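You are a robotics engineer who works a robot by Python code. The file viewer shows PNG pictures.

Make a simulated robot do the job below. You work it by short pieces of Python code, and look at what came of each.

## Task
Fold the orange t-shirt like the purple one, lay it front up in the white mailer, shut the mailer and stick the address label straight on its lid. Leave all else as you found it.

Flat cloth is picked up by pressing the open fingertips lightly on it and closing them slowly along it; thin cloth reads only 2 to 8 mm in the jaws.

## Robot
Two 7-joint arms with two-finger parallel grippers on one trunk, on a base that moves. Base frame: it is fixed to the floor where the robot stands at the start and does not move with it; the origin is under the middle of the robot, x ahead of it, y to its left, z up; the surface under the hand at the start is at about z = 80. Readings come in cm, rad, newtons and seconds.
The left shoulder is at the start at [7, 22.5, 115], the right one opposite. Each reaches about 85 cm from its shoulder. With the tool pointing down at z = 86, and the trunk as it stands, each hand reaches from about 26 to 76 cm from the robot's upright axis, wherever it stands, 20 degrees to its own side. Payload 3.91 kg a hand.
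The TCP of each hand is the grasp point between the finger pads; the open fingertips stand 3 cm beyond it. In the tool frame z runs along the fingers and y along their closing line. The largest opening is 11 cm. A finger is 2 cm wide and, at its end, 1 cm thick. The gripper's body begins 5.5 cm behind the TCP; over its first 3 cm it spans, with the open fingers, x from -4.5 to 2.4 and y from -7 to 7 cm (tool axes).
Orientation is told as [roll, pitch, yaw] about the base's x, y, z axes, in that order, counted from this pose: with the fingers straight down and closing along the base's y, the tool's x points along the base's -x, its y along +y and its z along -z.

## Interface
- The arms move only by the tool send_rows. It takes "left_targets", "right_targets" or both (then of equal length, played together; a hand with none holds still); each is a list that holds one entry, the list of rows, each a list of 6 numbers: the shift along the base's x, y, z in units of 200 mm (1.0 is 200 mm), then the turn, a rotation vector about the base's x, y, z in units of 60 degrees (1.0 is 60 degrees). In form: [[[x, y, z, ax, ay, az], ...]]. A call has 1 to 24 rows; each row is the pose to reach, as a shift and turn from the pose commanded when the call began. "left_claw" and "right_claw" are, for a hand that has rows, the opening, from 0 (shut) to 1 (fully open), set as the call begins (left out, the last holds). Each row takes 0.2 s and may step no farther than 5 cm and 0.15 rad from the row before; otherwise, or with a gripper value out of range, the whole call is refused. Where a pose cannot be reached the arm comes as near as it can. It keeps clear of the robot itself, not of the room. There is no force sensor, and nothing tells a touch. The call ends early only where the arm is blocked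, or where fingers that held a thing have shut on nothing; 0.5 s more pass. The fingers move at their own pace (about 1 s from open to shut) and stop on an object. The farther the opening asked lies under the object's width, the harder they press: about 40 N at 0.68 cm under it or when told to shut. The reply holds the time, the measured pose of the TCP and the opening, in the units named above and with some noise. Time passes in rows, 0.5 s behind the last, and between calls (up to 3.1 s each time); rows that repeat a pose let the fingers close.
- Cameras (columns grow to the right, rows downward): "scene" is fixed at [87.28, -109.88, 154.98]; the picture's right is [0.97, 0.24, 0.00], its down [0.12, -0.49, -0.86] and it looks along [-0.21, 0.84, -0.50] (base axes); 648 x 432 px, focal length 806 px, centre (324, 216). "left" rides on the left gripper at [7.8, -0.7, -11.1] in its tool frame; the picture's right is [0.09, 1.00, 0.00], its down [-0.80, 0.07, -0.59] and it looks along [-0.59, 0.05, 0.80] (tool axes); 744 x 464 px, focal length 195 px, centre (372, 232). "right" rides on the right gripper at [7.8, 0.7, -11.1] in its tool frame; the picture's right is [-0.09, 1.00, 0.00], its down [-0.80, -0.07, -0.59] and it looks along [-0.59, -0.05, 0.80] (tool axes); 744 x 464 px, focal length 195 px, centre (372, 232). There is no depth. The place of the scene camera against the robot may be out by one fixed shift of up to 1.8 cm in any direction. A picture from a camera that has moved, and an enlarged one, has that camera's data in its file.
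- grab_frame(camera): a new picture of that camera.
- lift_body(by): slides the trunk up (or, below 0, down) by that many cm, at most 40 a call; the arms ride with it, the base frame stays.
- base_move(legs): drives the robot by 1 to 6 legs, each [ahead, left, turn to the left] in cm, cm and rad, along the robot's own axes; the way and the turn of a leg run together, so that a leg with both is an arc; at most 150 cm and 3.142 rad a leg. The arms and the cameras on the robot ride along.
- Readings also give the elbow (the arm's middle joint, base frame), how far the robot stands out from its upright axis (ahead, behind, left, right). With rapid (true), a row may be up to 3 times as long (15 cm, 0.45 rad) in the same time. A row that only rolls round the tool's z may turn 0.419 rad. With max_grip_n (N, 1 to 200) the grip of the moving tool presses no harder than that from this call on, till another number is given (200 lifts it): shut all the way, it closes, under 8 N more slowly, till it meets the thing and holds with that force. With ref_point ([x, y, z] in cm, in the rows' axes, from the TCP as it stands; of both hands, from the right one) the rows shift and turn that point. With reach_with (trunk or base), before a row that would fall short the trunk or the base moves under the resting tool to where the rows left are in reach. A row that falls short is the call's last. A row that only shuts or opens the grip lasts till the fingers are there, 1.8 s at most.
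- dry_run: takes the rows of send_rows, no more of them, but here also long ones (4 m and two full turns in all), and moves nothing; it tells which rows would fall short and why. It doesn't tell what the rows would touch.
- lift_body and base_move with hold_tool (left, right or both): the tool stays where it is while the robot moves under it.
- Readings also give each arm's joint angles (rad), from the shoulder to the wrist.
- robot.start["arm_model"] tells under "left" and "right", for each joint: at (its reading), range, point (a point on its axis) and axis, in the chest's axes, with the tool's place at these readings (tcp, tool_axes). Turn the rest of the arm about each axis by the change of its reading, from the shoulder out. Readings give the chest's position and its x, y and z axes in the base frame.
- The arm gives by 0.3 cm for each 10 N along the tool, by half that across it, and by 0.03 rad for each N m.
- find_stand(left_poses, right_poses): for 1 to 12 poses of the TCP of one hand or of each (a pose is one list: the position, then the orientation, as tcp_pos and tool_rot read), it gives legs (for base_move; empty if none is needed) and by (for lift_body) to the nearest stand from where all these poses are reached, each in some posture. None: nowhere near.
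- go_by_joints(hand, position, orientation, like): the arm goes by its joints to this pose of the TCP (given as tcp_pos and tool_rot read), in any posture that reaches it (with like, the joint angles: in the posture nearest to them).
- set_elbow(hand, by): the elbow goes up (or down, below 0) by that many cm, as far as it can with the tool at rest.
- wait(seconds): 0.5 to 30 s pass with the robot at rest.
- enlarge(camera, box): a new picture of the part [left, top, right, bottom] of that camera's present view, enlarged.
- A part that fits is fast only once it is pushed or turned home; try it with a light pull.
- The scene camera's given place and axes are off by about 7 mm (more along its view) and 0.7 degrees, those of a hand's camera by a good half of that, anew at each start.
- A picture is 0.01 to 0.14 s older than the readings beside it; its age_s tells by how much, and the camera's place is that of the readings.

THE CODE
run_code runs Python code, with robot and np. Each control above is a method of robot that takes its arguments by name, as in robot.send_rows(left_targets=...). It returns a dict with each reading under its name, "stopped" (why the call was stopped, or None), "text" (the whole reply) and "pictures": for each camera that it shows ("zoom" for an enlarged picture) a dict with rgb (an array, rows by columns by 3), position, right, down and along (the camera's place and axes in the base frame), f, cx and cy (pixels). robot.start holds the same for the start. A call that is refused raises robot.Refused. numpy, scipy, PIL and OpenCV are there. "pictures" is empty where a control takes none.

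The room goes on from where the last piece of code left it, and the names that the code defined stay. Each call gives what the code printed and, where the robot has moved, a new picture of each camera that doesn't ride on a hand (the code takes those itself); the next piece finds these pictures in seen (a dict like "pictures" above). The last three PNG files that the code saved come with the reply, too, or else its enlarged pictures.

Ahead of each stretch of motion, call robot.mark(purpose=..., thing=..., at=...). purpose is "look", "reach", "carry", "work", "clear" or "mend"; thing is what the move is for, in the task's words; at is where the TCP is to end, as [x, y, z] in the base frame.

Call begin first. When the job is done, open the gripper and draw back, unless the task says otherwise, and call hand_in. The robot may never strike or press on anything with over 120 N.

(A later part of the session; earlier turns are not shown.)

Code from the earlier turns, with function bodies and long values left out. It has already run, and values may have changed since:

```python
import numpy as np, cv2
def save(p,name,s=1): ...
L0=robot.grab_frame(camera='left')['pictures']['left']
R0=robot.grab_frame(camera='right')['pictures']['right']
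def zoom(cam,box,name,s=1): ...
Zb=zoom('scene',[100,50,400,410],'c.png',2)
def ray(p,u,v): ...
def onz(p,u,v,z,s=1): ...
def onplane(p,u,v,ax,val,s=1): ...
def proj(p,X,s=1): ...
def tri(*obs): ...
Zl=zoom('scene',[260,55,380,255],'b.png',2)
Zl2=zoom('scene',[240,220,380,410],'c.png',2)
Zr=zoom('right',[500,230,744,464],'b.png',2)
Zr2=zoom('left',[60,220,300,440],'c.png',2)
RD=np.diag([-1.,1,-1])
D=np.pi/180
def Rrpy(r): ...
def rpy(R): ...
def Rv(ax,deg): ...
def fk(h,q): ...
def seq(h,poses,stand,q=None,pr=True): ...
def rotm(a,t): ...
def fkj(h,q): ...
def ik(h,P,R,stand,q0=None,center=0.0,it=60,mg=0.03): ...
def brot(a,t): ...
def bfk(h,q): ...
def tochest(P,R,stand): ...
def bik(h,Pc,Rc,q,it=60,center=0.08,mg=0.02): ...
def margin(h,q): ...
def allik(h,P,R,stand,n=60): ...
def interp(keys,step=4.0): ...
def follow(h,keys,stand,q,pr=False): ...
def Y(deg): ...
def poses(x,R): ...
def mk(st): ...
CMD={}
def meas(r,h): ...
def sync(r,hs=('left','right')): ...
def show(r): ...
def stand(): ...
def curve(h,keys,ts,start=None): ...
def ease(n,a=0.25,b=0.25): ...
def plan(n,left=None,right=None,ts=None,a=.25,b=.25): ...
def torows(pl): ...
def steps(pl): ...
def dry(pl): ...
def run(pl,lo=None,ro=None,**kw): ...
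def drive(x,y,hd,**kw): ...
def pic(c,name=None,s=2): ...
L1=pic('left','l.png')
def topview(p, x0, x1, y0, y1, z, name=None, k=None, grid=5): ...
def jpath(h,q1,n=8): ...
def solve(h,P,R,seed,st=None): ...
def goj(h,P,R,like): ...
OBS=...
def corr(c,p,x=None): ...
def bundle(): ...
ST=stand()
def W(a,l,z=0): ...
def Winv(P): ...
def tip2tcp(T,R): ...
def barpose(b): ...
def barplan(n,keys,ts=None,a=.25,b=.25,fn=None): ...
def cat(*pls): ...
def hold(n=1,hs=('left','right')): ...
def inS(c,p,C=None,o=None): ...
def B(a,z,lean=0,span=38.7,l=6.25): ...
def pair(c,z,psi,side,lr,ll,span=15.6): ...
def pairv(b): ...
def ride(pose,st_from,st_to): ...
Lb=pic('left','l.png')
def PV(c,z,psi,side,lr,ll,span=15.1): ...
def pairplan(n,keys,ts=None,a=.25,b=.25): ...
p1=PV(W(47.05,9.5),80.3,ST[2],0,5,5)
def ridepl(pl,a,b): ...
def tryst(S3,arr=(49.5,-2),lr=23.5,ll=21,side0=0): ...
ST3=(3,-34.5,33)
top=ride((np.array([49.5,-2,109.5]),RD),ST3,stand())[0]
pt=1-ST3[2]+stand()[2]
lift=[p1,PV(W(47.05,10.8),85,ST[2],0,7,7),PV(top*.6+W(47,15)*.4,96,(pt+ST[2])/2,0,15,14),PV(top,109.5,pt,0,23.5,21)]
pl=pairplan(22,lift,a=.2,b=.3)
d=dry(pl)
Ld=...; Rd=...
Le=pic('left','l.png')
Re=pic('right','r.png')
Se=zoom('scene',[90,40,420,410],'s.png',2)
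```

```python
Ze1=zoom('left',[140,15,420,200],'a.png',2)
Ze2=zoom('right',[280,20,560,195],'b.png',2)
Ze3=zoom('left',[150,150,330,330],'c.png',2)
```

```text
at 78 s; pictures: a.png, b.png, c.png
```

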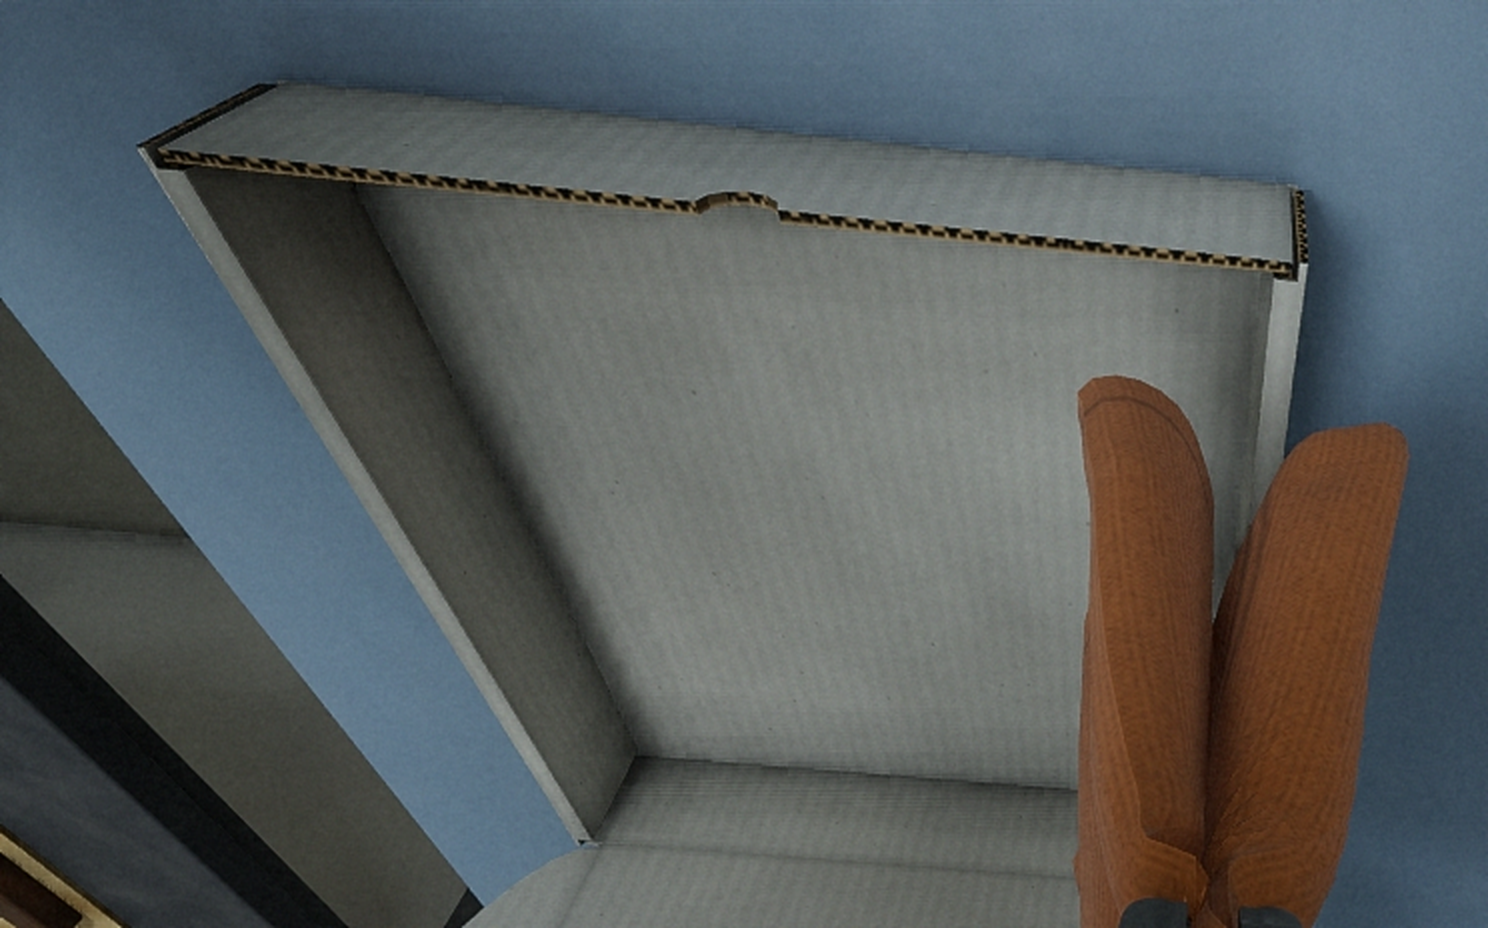

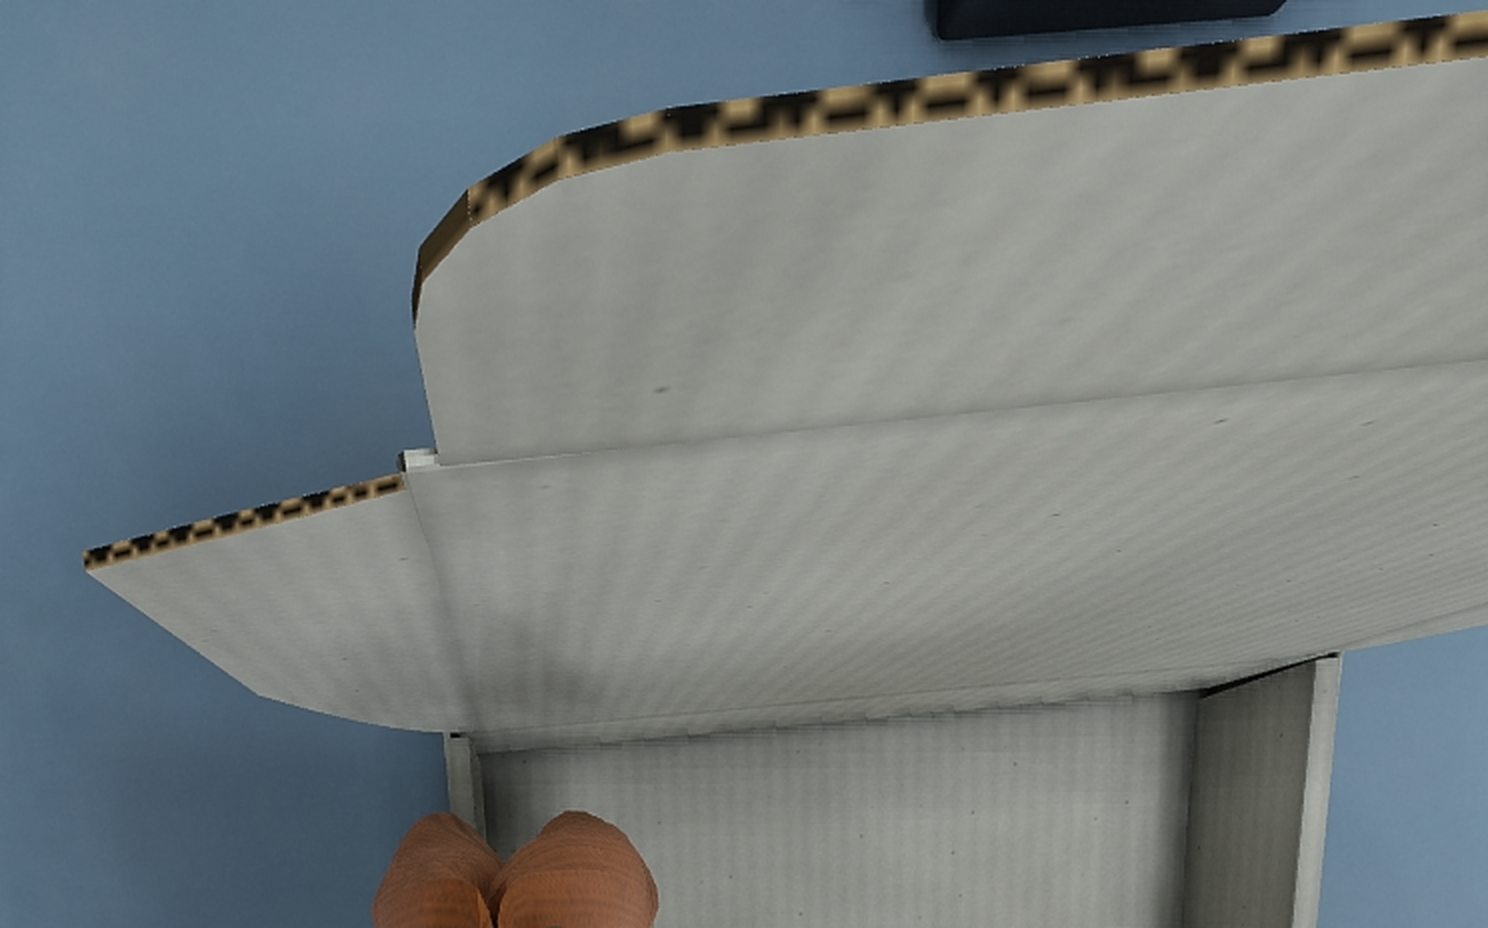

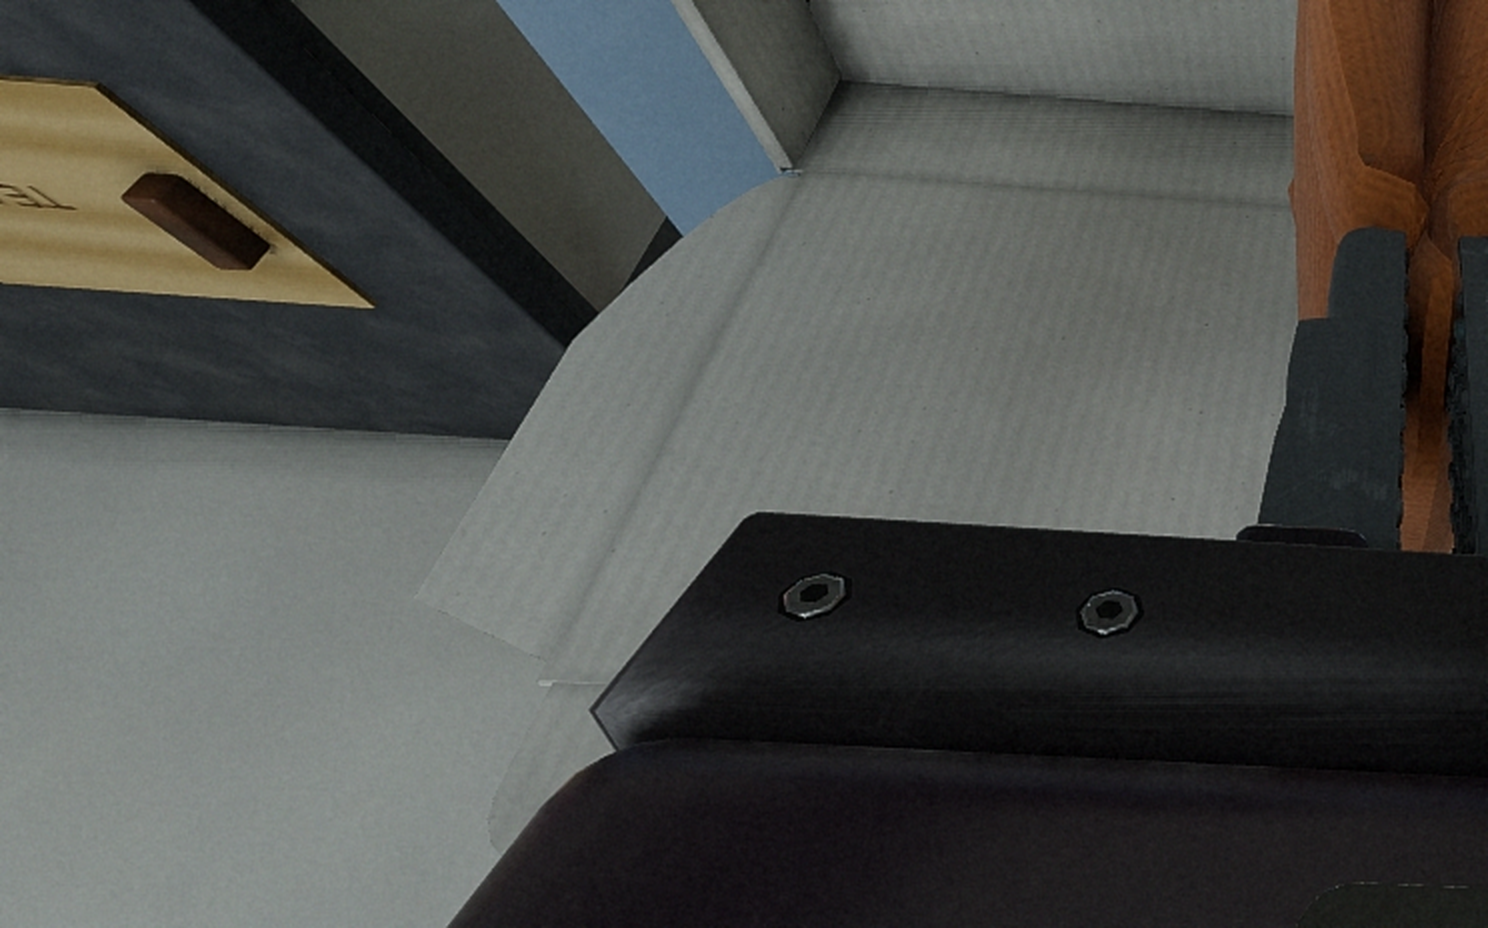

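```python
OBS['boxFR']=[('left',L0,313,287),('scene',Zb,275,679),('left',L1,232,491),('left',Ze1,139,147),('left',Ld,48,352),('left',Lb,66,554)]
OBS['boxFL']=[('left',L0,675,295),('right',R0,1286,225),('scene',Zl,113,712),('left',Ze1,1308,263),('left',Ld,137,246),('right',Rd,1329,398),('left',Lb,181,471)]
OBS['boxBLtop']=[('right',Ze2,444,733),('right',Rd,1247,146),('scene',Zl2,789,84),('left',Ld,421,411)]
OBS['boxBRtop']=[('right',Ze2,1341,654),('left',Ze1,577,842),('scene',Zl2,563,640)]
OBS['inBR']=[('left',Ze1,636,756),('right',Ze2,1198,692)]
OBS['lidL']=[('right',Zr,1417,799),('scene',Zl,745,208),('right',Ze2,403,460),('left',Ld,305,591)]
OBS['lidR']=[('left',Zr2,476,578),('scene',Zl,520,583),('left',Ze3,539,682)]
OBS['flapL']=[('right',Ze2,85,560),('scene',Zl,774,210)]
OBS['flapR']=[('left',Ze3,415,597),('scene',Zl,463,773),('left',Zr2,400,495)]
OBS['flapRk']=[('left',Ze3,570,345),('scene',Zl2,506,435),('left',Zr2,660,260)]
OBS['flapLk']=[('right',Ze2,259,694),('right',Zr,1057,290)]
OBS['tSW'].append(('right',Re,1115,563));OBS['tNW'].append(('right',Re,49,624))
OBS['tNE']+=[('right',Rd,220,401),('left',Le,1181,520),('left',Ld,1236,362)]
PT=bundle()
for n in PT:
    if n[:3] in('box','inB','lid','fla','tSW','tNW','tNE'):print(n,PT[n])
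e1=corr('left',Ze1);e2=corr('right',Ze2)
print('front inner R,L',onz(e1,186,168,86.5,2),onz(e1,1273,273,86.5,2),'outer',onz(e1,162,150,86.5,2),onz(e1,1290,264,86.5,2))
print('notch',onz(e1,695,207,86.5,2),onz(e1,780,215,86.5,2))
print('back inner L,R',onz(e2,470,738,86.5,2),onz(e2,1316,659,86.5,2))
print('hinge',onz(e1,1075,877,86.5,2),onz(e1,600,846,86.5,2))
print('tuck top',tri((e2,668,108,2),(corr('scene',Zl),731,57,2)),[onplane(e2,u,v,2,115.6,2) for u,v in((668,108),(668,152),(1487,10),(1487,57))])
print('hem corner',tri((e1,1100,378,2),(corr('scene',Se),441,391,2)))
```

```text
left [-0.01  0.24 -0.26 -0.09 -0.21  0.39]
right [-0.05  0.02  0.12  0.03  0.23 -0.23]
scene [ 0.12  0.17  1.25  0.2   0.02 -0.66]
rms 0.6003632112702427
tSW [ 32.67 -46.93  79.8 ]
tNW [29.89 97.52 80.09]
tNE [101.62  99.06  79.97]
boxFL [39.36 -2.01 86.56]
boxFR [ 40.03 -32.82  86.55]
lidL [ 63.85  -2.87 110.38]
lidR [ 64.1  -31.03 110.57]
boxBLtop [63.83 -1.63 86.6 ]
boxBRtop [ 64.36 -32.36  86.62]
inBR [ 64.27 -31.67  80.3 ]
flapL [ 63.7    2.46 108.02]
flapR [ 64.15 -36.39 107.9 ]
flapRk [ 64.28 -36.58  96.92]
flapLk [63.58  2.51 97.  ]
front inner R,L [ 40.32 -32.01  86.5 ] [39.69 -2.94 86.5 ] outer [ 39.99 -32.37  86.5 ] [39.44 -2.5  86.5 ]
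notch [ 39.81 -18.62  86.5 ] [ 39.75 -16.36  86.5 ]
back inner L,R [63.59 -2.5  86.5 ] [ 64.27 -31.69  86.5 ]
hinge [63.79 -8.98 86.5 ] [ 64.5  -31.43  86.5 ]
tuck top (array([ 63.86,  -5.53, 116.37]), [0.02, 0.02]) [array([ 64.35,  -5.63, 115.6 ]), array([ 64.05,  -5.63, 115.6 ]), array([ 64.48, -11.97, 115.6 ]), array([ 64.18, -12.01, 115.6 ])]
hem corner (array([40.55, -7.24, 91.91]), [0.01, 0.01])
at 78 s; pictures: none, as the robot has not moved
```

```python
tl=CMD['left'][0]+3*CMD['left'][1][:,2];tr=CMD['right'][0]+3*CMD['right'][1][:,2];c0=(tl+tr)/2;print(c0,np.linalg.norm(tl-tr),np.arctan2(*(tr-tl)[1::-1])/D)
k0=PV(c0,c0[2],0.8,0,23.5,21)
ent=[k0,PV((51.1,-8.6),108.3,1.2,0,23.5,21),PV((51.6,-8.6),104.8,1.2,0,23.5,21),PV((51.6,-5.4),101.0,1.2,0,23.5,21)]
lay=[ent[-1],PV((51.6,-6.6),99,1.2,0,23.5,21),PV((51.7,-10.5),96.6,1.2,2,23.5,21),PV((51.9,-18.5),90.5,1.2,6,23.5,21),PV((52.05,-26.5),82.2,1.2,11,23.5,21)]
d=dry(cat(pairplan(8,ent,a=0,b=0),pairplan(12,lay,a=0,b=0),pairplan(3,[lay[-1],PV((52,-27.8),88,1.2,6,23.5,21)],a=0,b=0)))
if 'every row' in d['text']:
    robot.mark(purpose='carry',thing='orange t-shirt, into the white mailer',at=[float(v) for v in pairv(lay[-1])['left'][0]])
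    r=run(pairplan(16,ent,a=.2,b=.3))
    Lf=zoom('left',[200,20,500,260],'l.png',2);Rf=pic('right','r.png');Sf=zoom('scene',[130,100,350,330],'s.png',2)
```

```text
[ 49.26  -3.67 109.51] 15.087022896959846 0.7469585778827516
 step right 2.49 0.029
 step left 2.54 0.029
every row is in reach
t 81.5 stopped: None base [2.39, -36.04, 0.565] chest 120.53
  left [ 42.94  -5.63 103.79] [ -0.17 -21.31   1.2 ] open 0.66 dP [-0.04 -0.05 -0.01] dR [-0.15 -0.32 -0.06] q [ 2.2   0.45 -2.04  1.91 -0.97  0.17  2.52]
  right [ 57.9   -5.32 103.8 ] [   0.     23.49 -178.82] open 0.59 dP [-0.05 -0.05  0.05] dR [-0.    0.01 -0.02] q [ 2.11 -0.07 -2.25  1.16 -1.19  0.36  0.16]
at 82 s; pictures: scene, l.png, r.png, s.png
```

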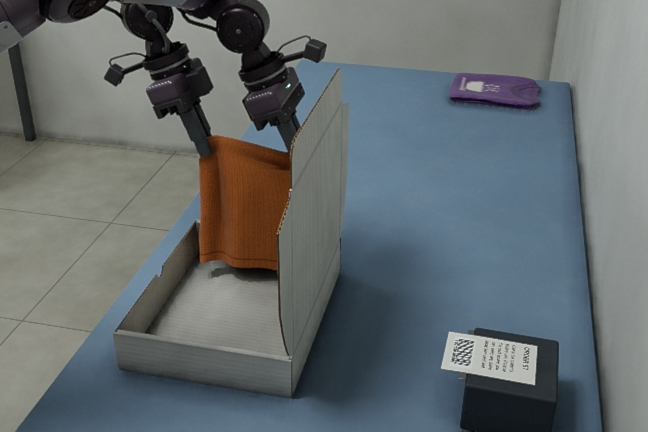

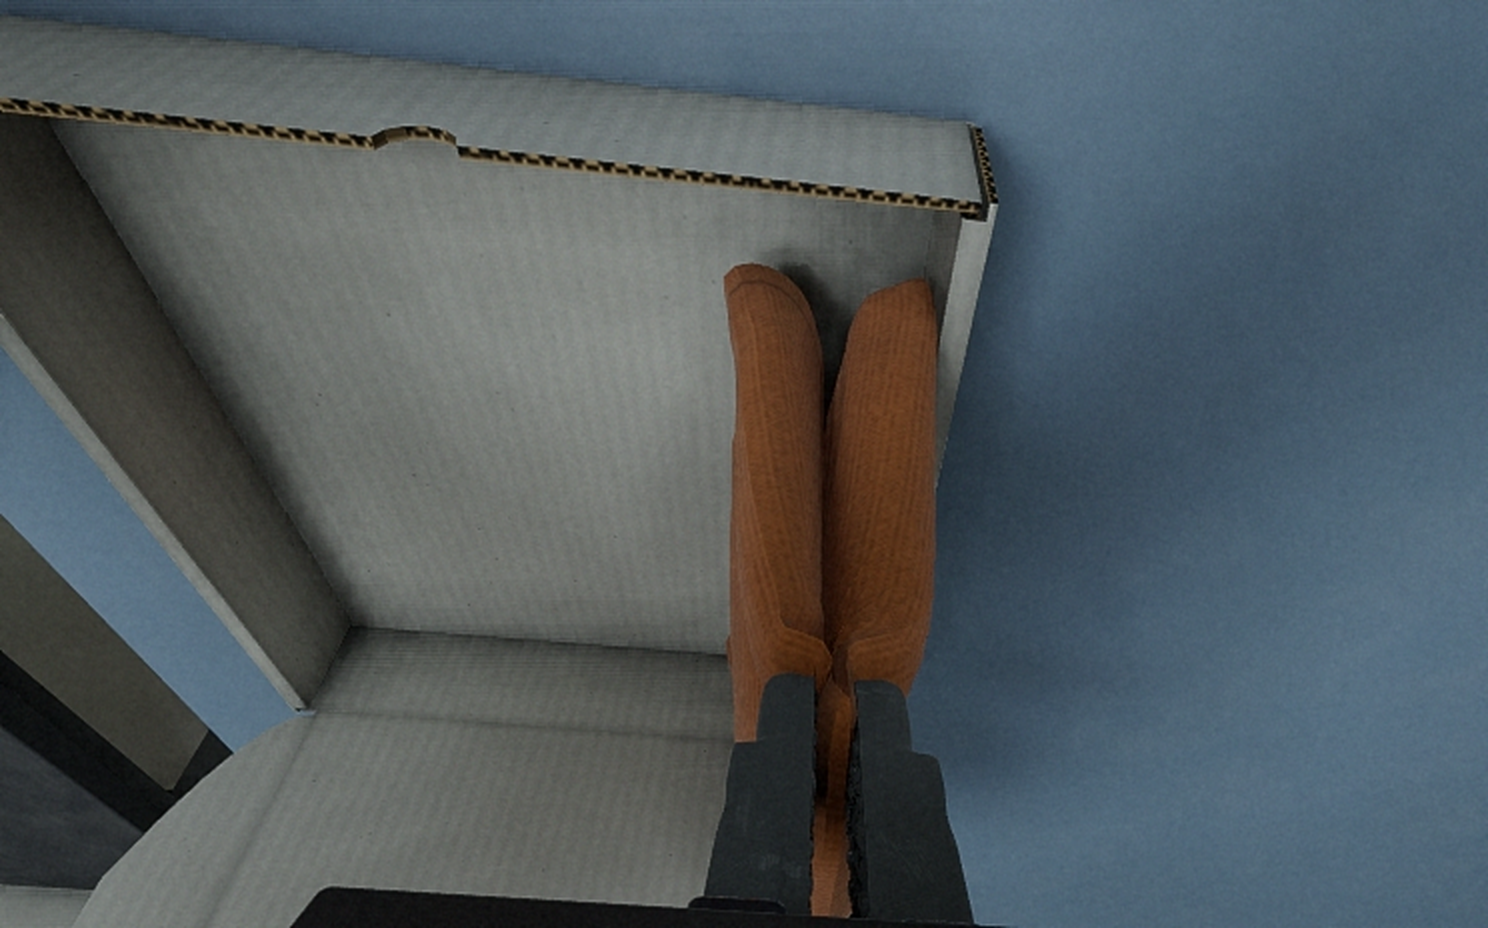

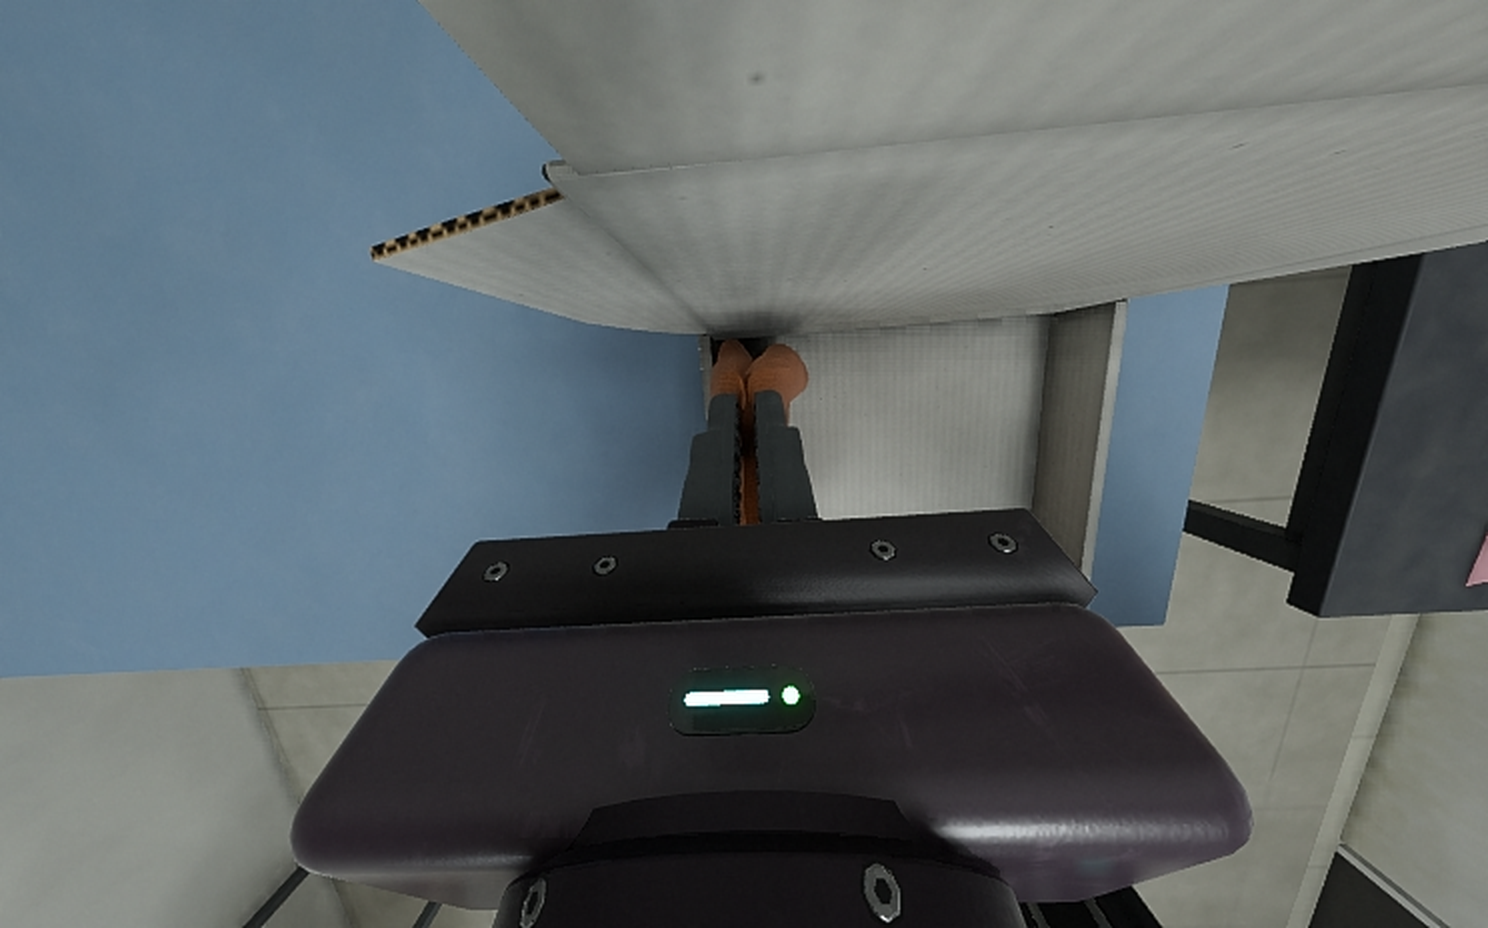

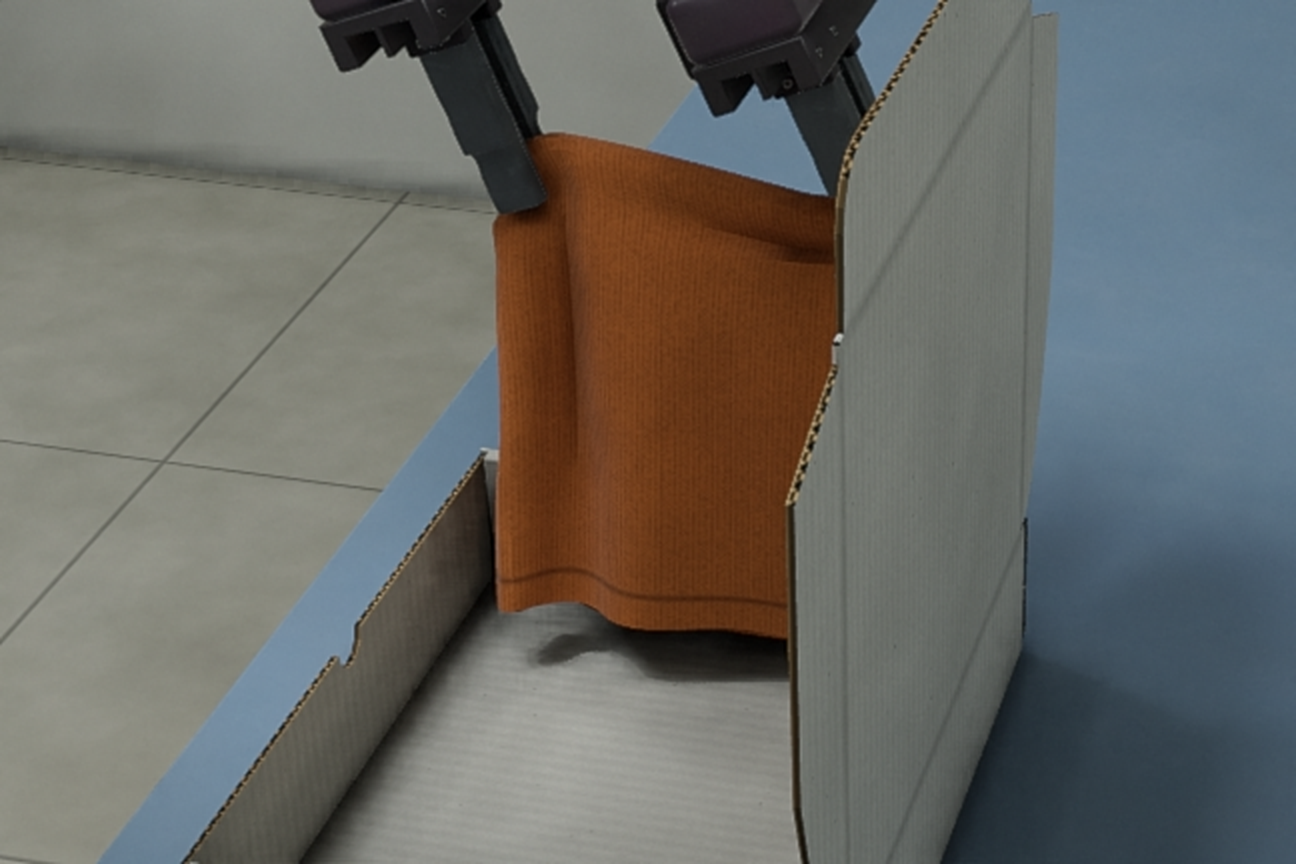

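```python
lf=corr('left',Lf);sf=corr('scene',Sf)
print('hem near corner',tri((lf,740,265,2),(sf,500,612,2)))
print('hem outer',[onplane(sf,u,v,1,y,2) for u,v,y in((640,630,-9.5),(780,638,-9.7),(575,602,-7.5))])
print([onz(lf,u,v,83,2) for u,v in((724,275),(815,310),(868,295),(928,280))])
print([onz(corr('right',Rf),u,v,83,2) for u,v in((808,375),(780,345),(750,365),(730,340))])
```

```text
hem near corner (array([42.81, -9.33, 83.28]), [0.08, 0.08])
hem outer [array([49.06, -9.5 , 83.52]), array([55.26, -9.7 , 84.32]), array([45.4 , -7.5 , 83.03])]
[array([43.34, -9.85, 83.  ]), array([44.06, -6.75, 83.  ]), array([43.41, -5.  , 83.  ]), array([42.75, -3.08, 83.  ])]
[array([ 60.3, -10.2,  83. ]), array([62.87, -7.91, 83.  ]), array([61.39, -5.33, 83.  ]), array([63.51, -3.76, 83.  ])]
at 82 s; pictures: none, as the robot has not moved
```

```python
lay=[ent[-1],PV((51.6,-6.1),98.5,1.2,0,23.5,21),PV((51.65,-10.3),96.0,1.2,2,23.5,21),PV((51.8,-18.6),89.8,1.2,6,23.5,21),PV((51.95,-26.8),82.3,1.2,11,23.5,21)]
pl=pairplan(24,lay,a=.15,b=.25);d=dry(pl)
if 'every row' in d['text']:
    r=run(pl)
    Lg=pic('left','l.png');Rg=pic('right','r.png');Sg=zoom('scene',[100,190,350,400],'s.png',2)
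```

```text
step right 1.59 0.013
 step left 1.59 0.013
every row is in reach
t 88.5 stopped: None base [2.39, -36.03, 0.565] chest 120.41
  left [ 43.36 -27.55  85.03] [ 11.69 -20.8   -3.21] open 0.66 dP [ 0.02 -0.04 -0.02] dR [-0.08 -0.2  -0.25] q [ 1.61 -0.32 -1.95  1.52 -1.26 -0.36  2.84]
  right [ 58.32 -27.14  85.08] [-11.92  22.98 176.41] open 0.59 dP [0.01 0.05 0.08] dR [-0.04  0.07 -0.06] q [ 1.75  0.84 -2.17  1.9  -0.9  -0.45 -0.01]
at 89 s; pictures: scene, l.png, r.png, s.png
```

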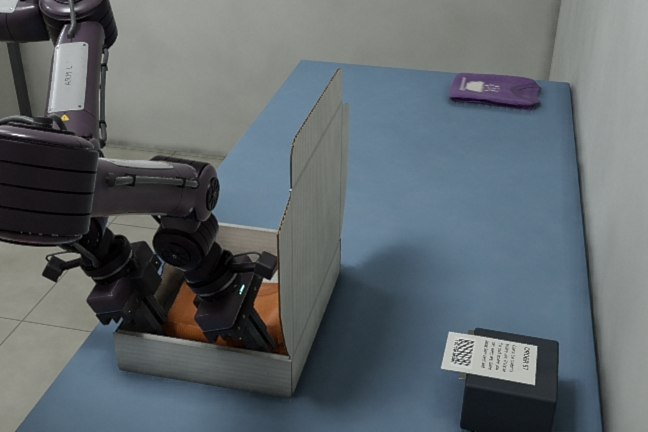

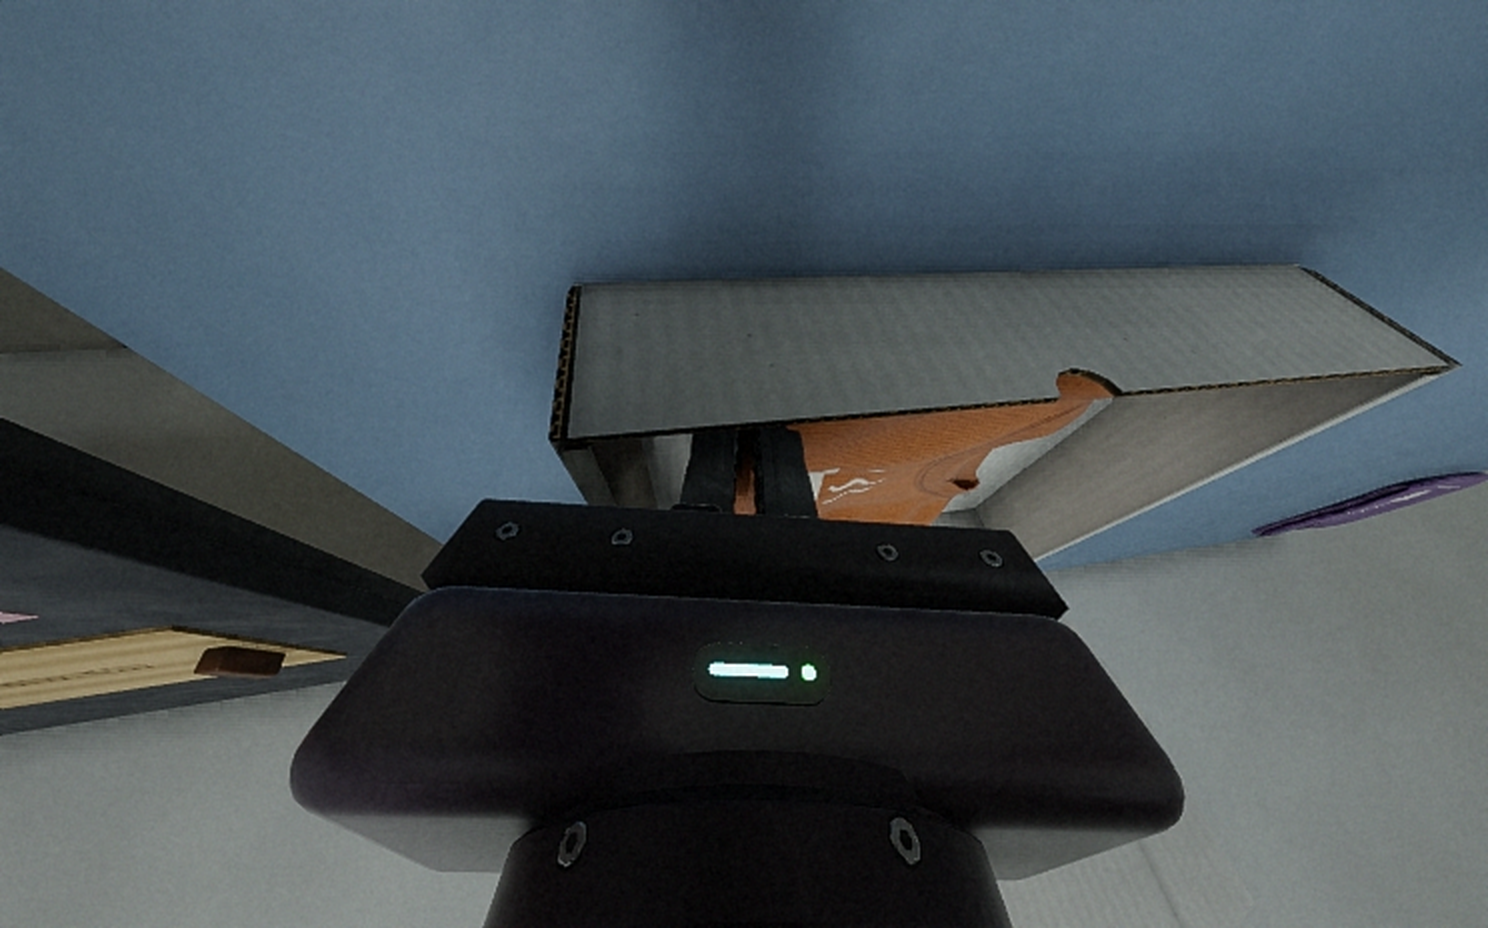

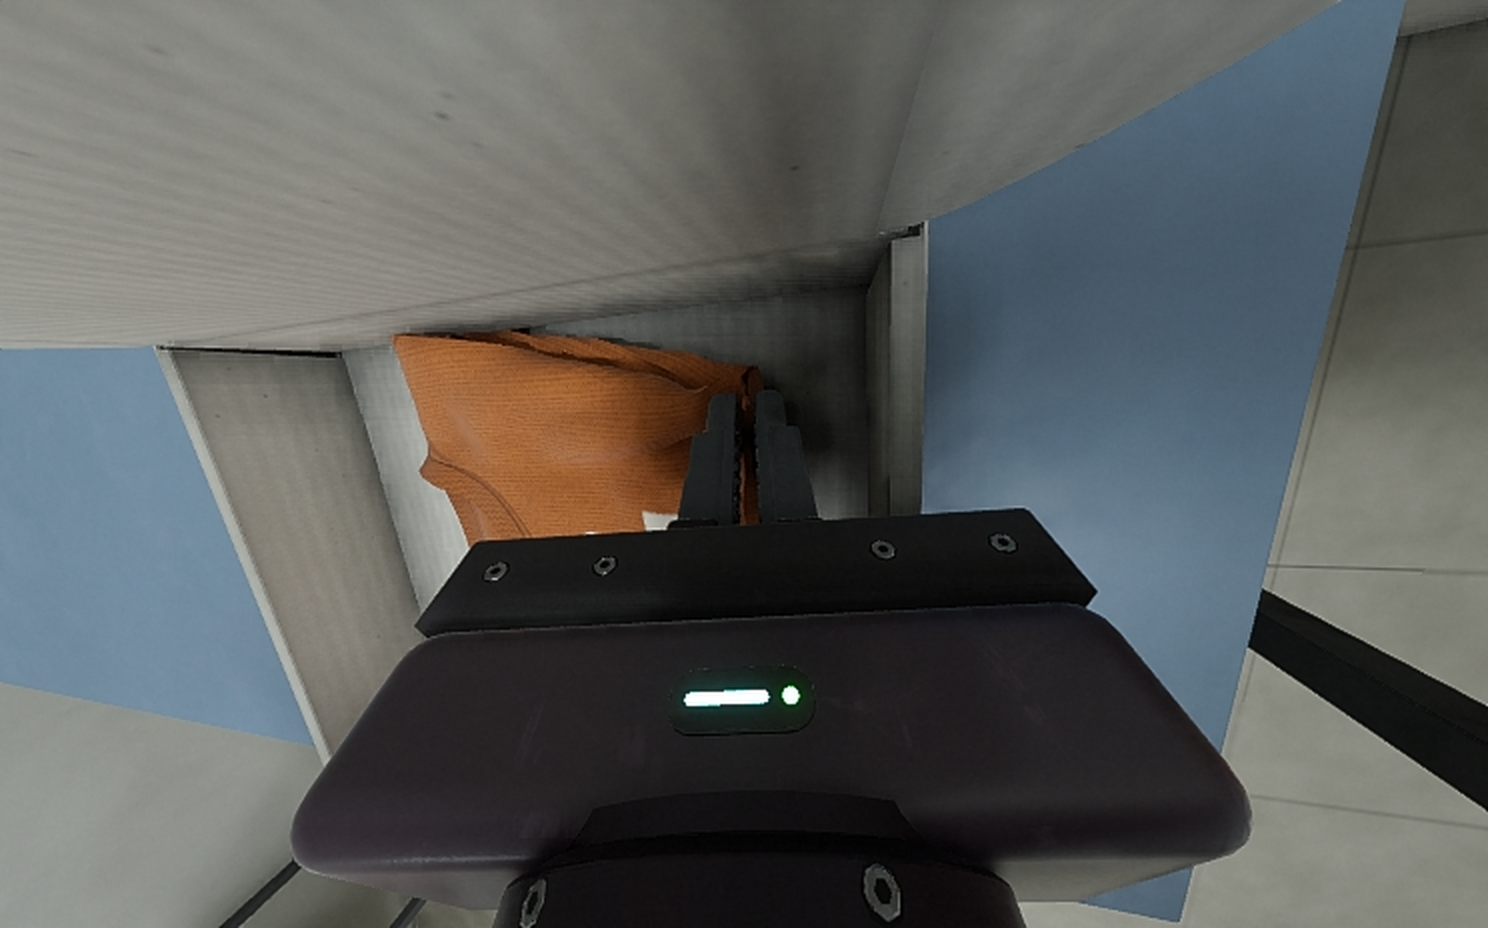

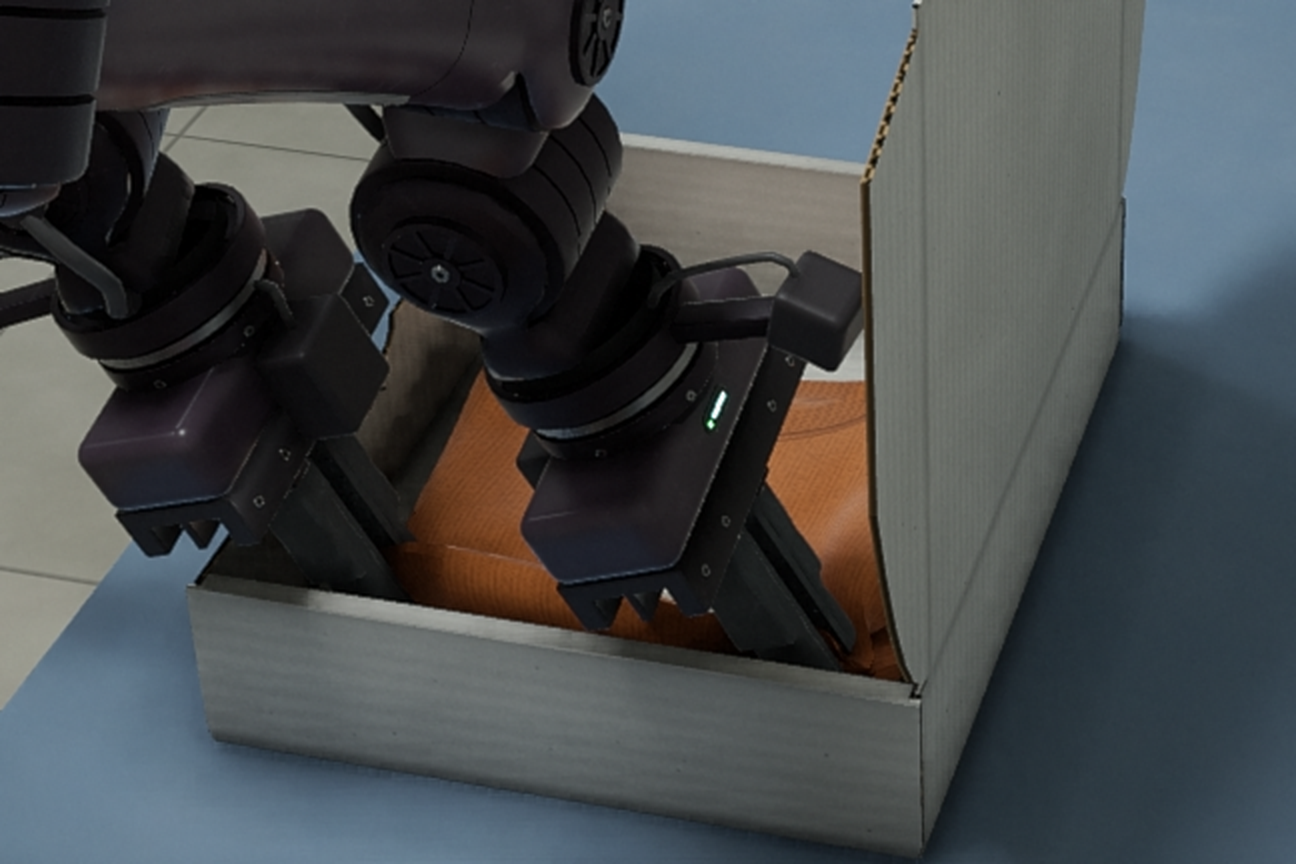

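```python
Rg2=zoom('right',[170,140,410,290],'a.png',2)
Lg2=zoom('left',[390,170,580,280],'b.png',2)
rg=corr('right',Rg)
for z in (81.5,82.5): print(z,[onz(rg,u,v,z,2) for u,v in((395,335),(520,332),(640,350),(750,367),(420,471),(430,448))])
lg=corr('left',Lg)
for z in (81.5,82.5): print(z,[onz(lg,u,v,z,2) for u,v in((1110,397),(1078,415),(979,484))])
print(tri((rg,420,471,2),(lg,979,484,2)))
```

```text
81.5 [array([64.09, -8.21, 81.5 ]), array([ 63.64, -15.81,  81.5 ]), array([ 62.39, -21.88,  81.5 ]), array([ 61.36, -26.83,  81.5 ]), array([56.84, -7.56, 81.5 ]), array([58.14, -8.68, 81.5 ])]
82.5 [array([63.91, -9.56, 82.5 ]), array([ 63.48, -16.69,  82.5 ]), array([ 62.32, -22.4 ,  82.5 ]), array([ 61.35, -27.05,  82.5 ]), array([57.1 , -8.94, 82.5 ]), array([ 58.32, -10.  ,  82.5 ])]
81.5 [array([46.31, -5.9 , 81.5 ]), array([47.81, -6.59, 81.5 ]), array([55.85, -7.76, 81.5 ])]
82.5 [array([45.01, -8.06, 82.5 ]), array([46.38, -8.68, 82.5 ]), array([53.7 , -9.75, 82.5 ])]
(array([56.73, -6.96, 81.08]), [0.02, 0.02])
at 89 s; pictures: a.png, b.png
```

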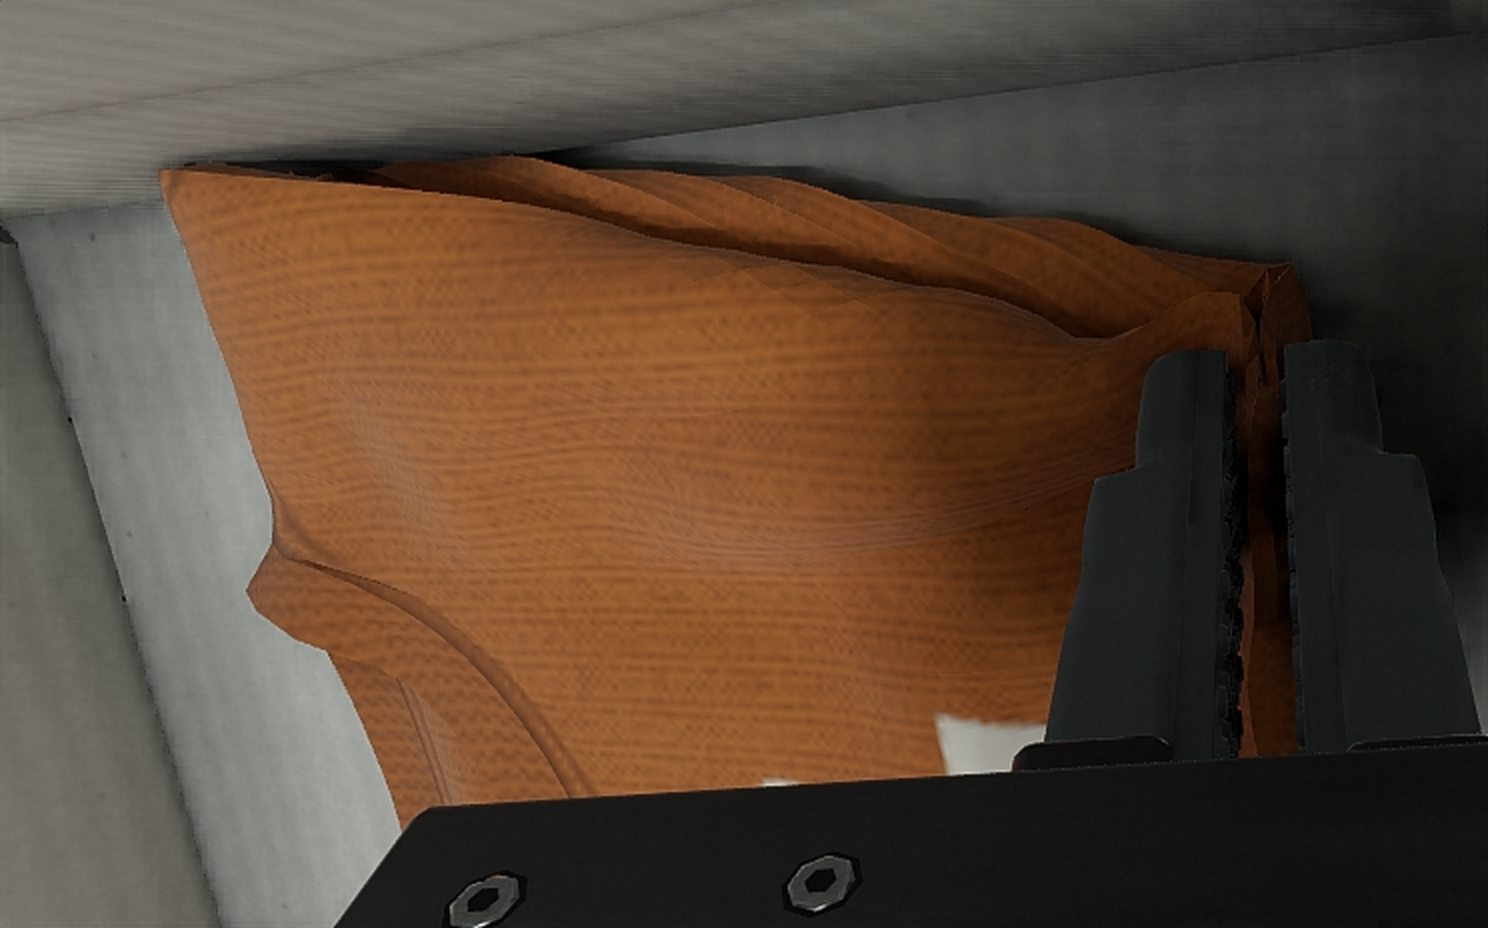

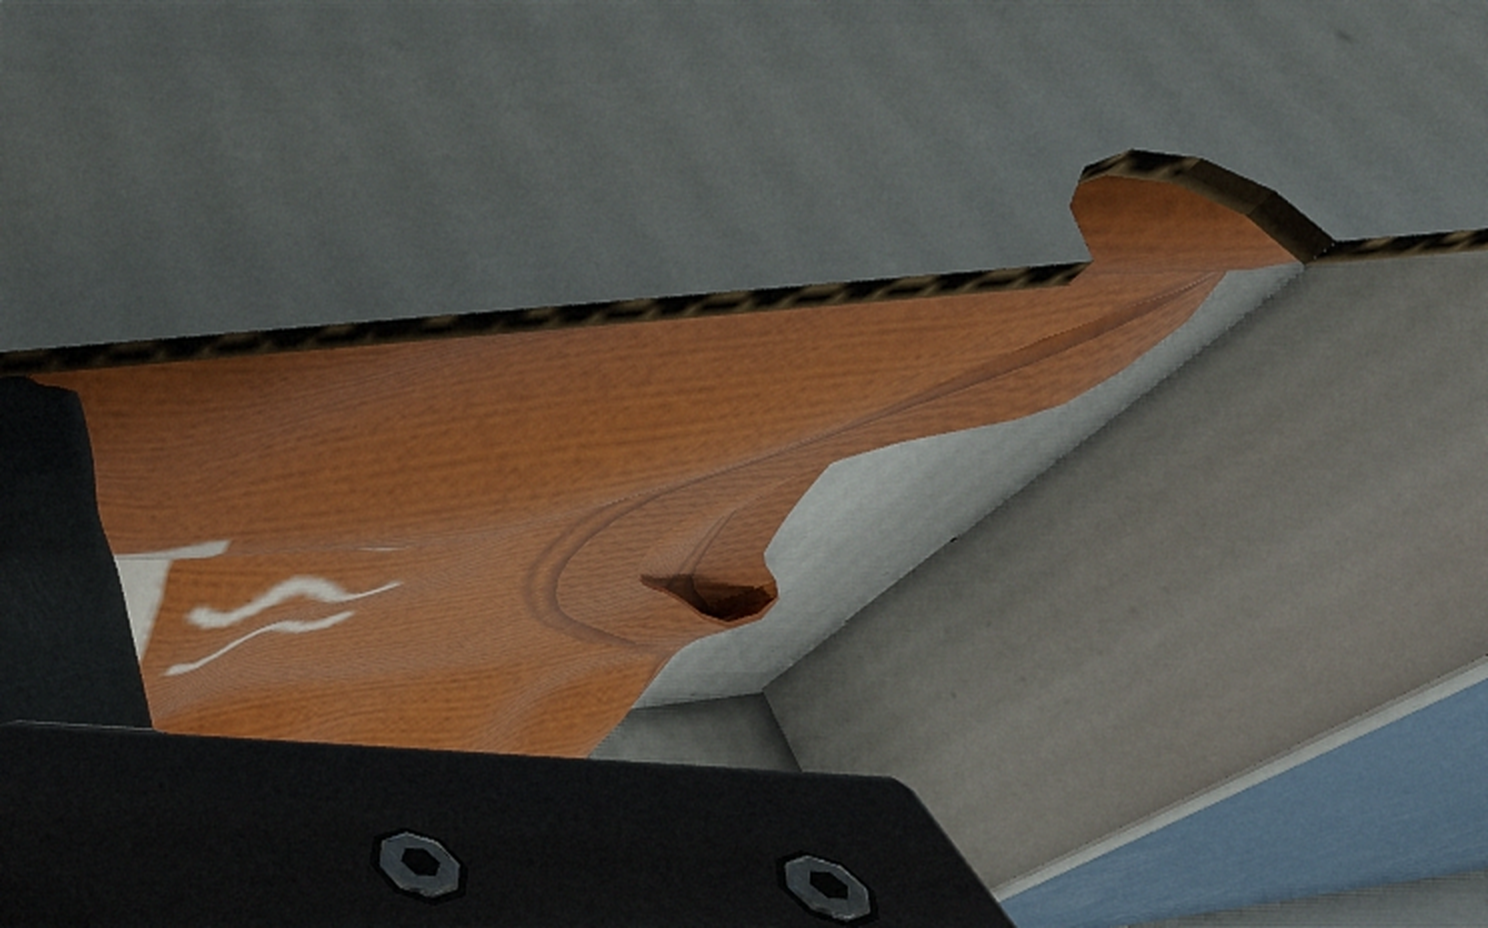

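```python
out=[lay[-1],PV((51.3,-27.6),86,1.2,10,23.5,21),PV((50.5,-25.5),92,1.2,5,23.5,18,16),PV((50,-18),101,1.2,0,23.5,12,18)]
pl=pairplan(14,out,a=.2,b=.3);d=dry(pl)
if 'every row' in d['text']:
    robot.mark(purpose='clear',thing='orange t-shirt',at=[float(v) for v in pl['left'][-1][0]])
    r=run(hold(1),lo=2.6,ro=2.6)
    r=run(pl)
    Lh=zoom('left',[250,70,510,270],'l.png',2);Rh=zoom('right',[240,120,520,290],'r.png',2);Sh=zoom('scene',[100,200,330,390],'s.png',2)
```

```text
step right 1.97 0.03
 step left 2.01 0.035
every row is in reach
t 89.5 stopped: None base [2.39, -36.04, 0.565] chest 120.41
  left [ 43.31 -27.52  85.08] [ 11.69 -20.68  -3.21] open 2.59 dP [-0.03 -0.01  0.03] dR [-0.07 -0.08 -0.25] q [ 1.61 -0.31 -1.95  1.53 -1.26 -0.36  2.84]
  right [ 58.33 -27.21  85.07] [-12.32  22.98 176.18] open 2.59 dP [ 0.02 -0.02  0.07] dR [ 0.33  0.05 -0.14] q [ 1.74  0.84 -2.17  1.91 -0.89 -0.45 -0.01]
t 92.5 stopped: None base [2.39, -36.03, 0.565] chest 120.4
  left [ 40.39 -18.19 103.95] [  0.11 -12.09   0.97] open 2.59 dP [0.01 0.01 0.02] dR [ 0.11 -0.09 -0.2 ] q [ 2.08  0.17 -1.76  1.87 -1.24  0.26  2.76]
  right [ 57.8  -17.81 103.76] [  -0.29   23.38 -178.99] open 2.59 dP [-0.    0.03  0.01] dR [ 0.26  0.13 -0.08] q [ 2.18  0.38 -2.12  1.69 -1.29  0.12  0.2 ]
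at 93 s; pictures: scene, l.png, r.png, s.png
```

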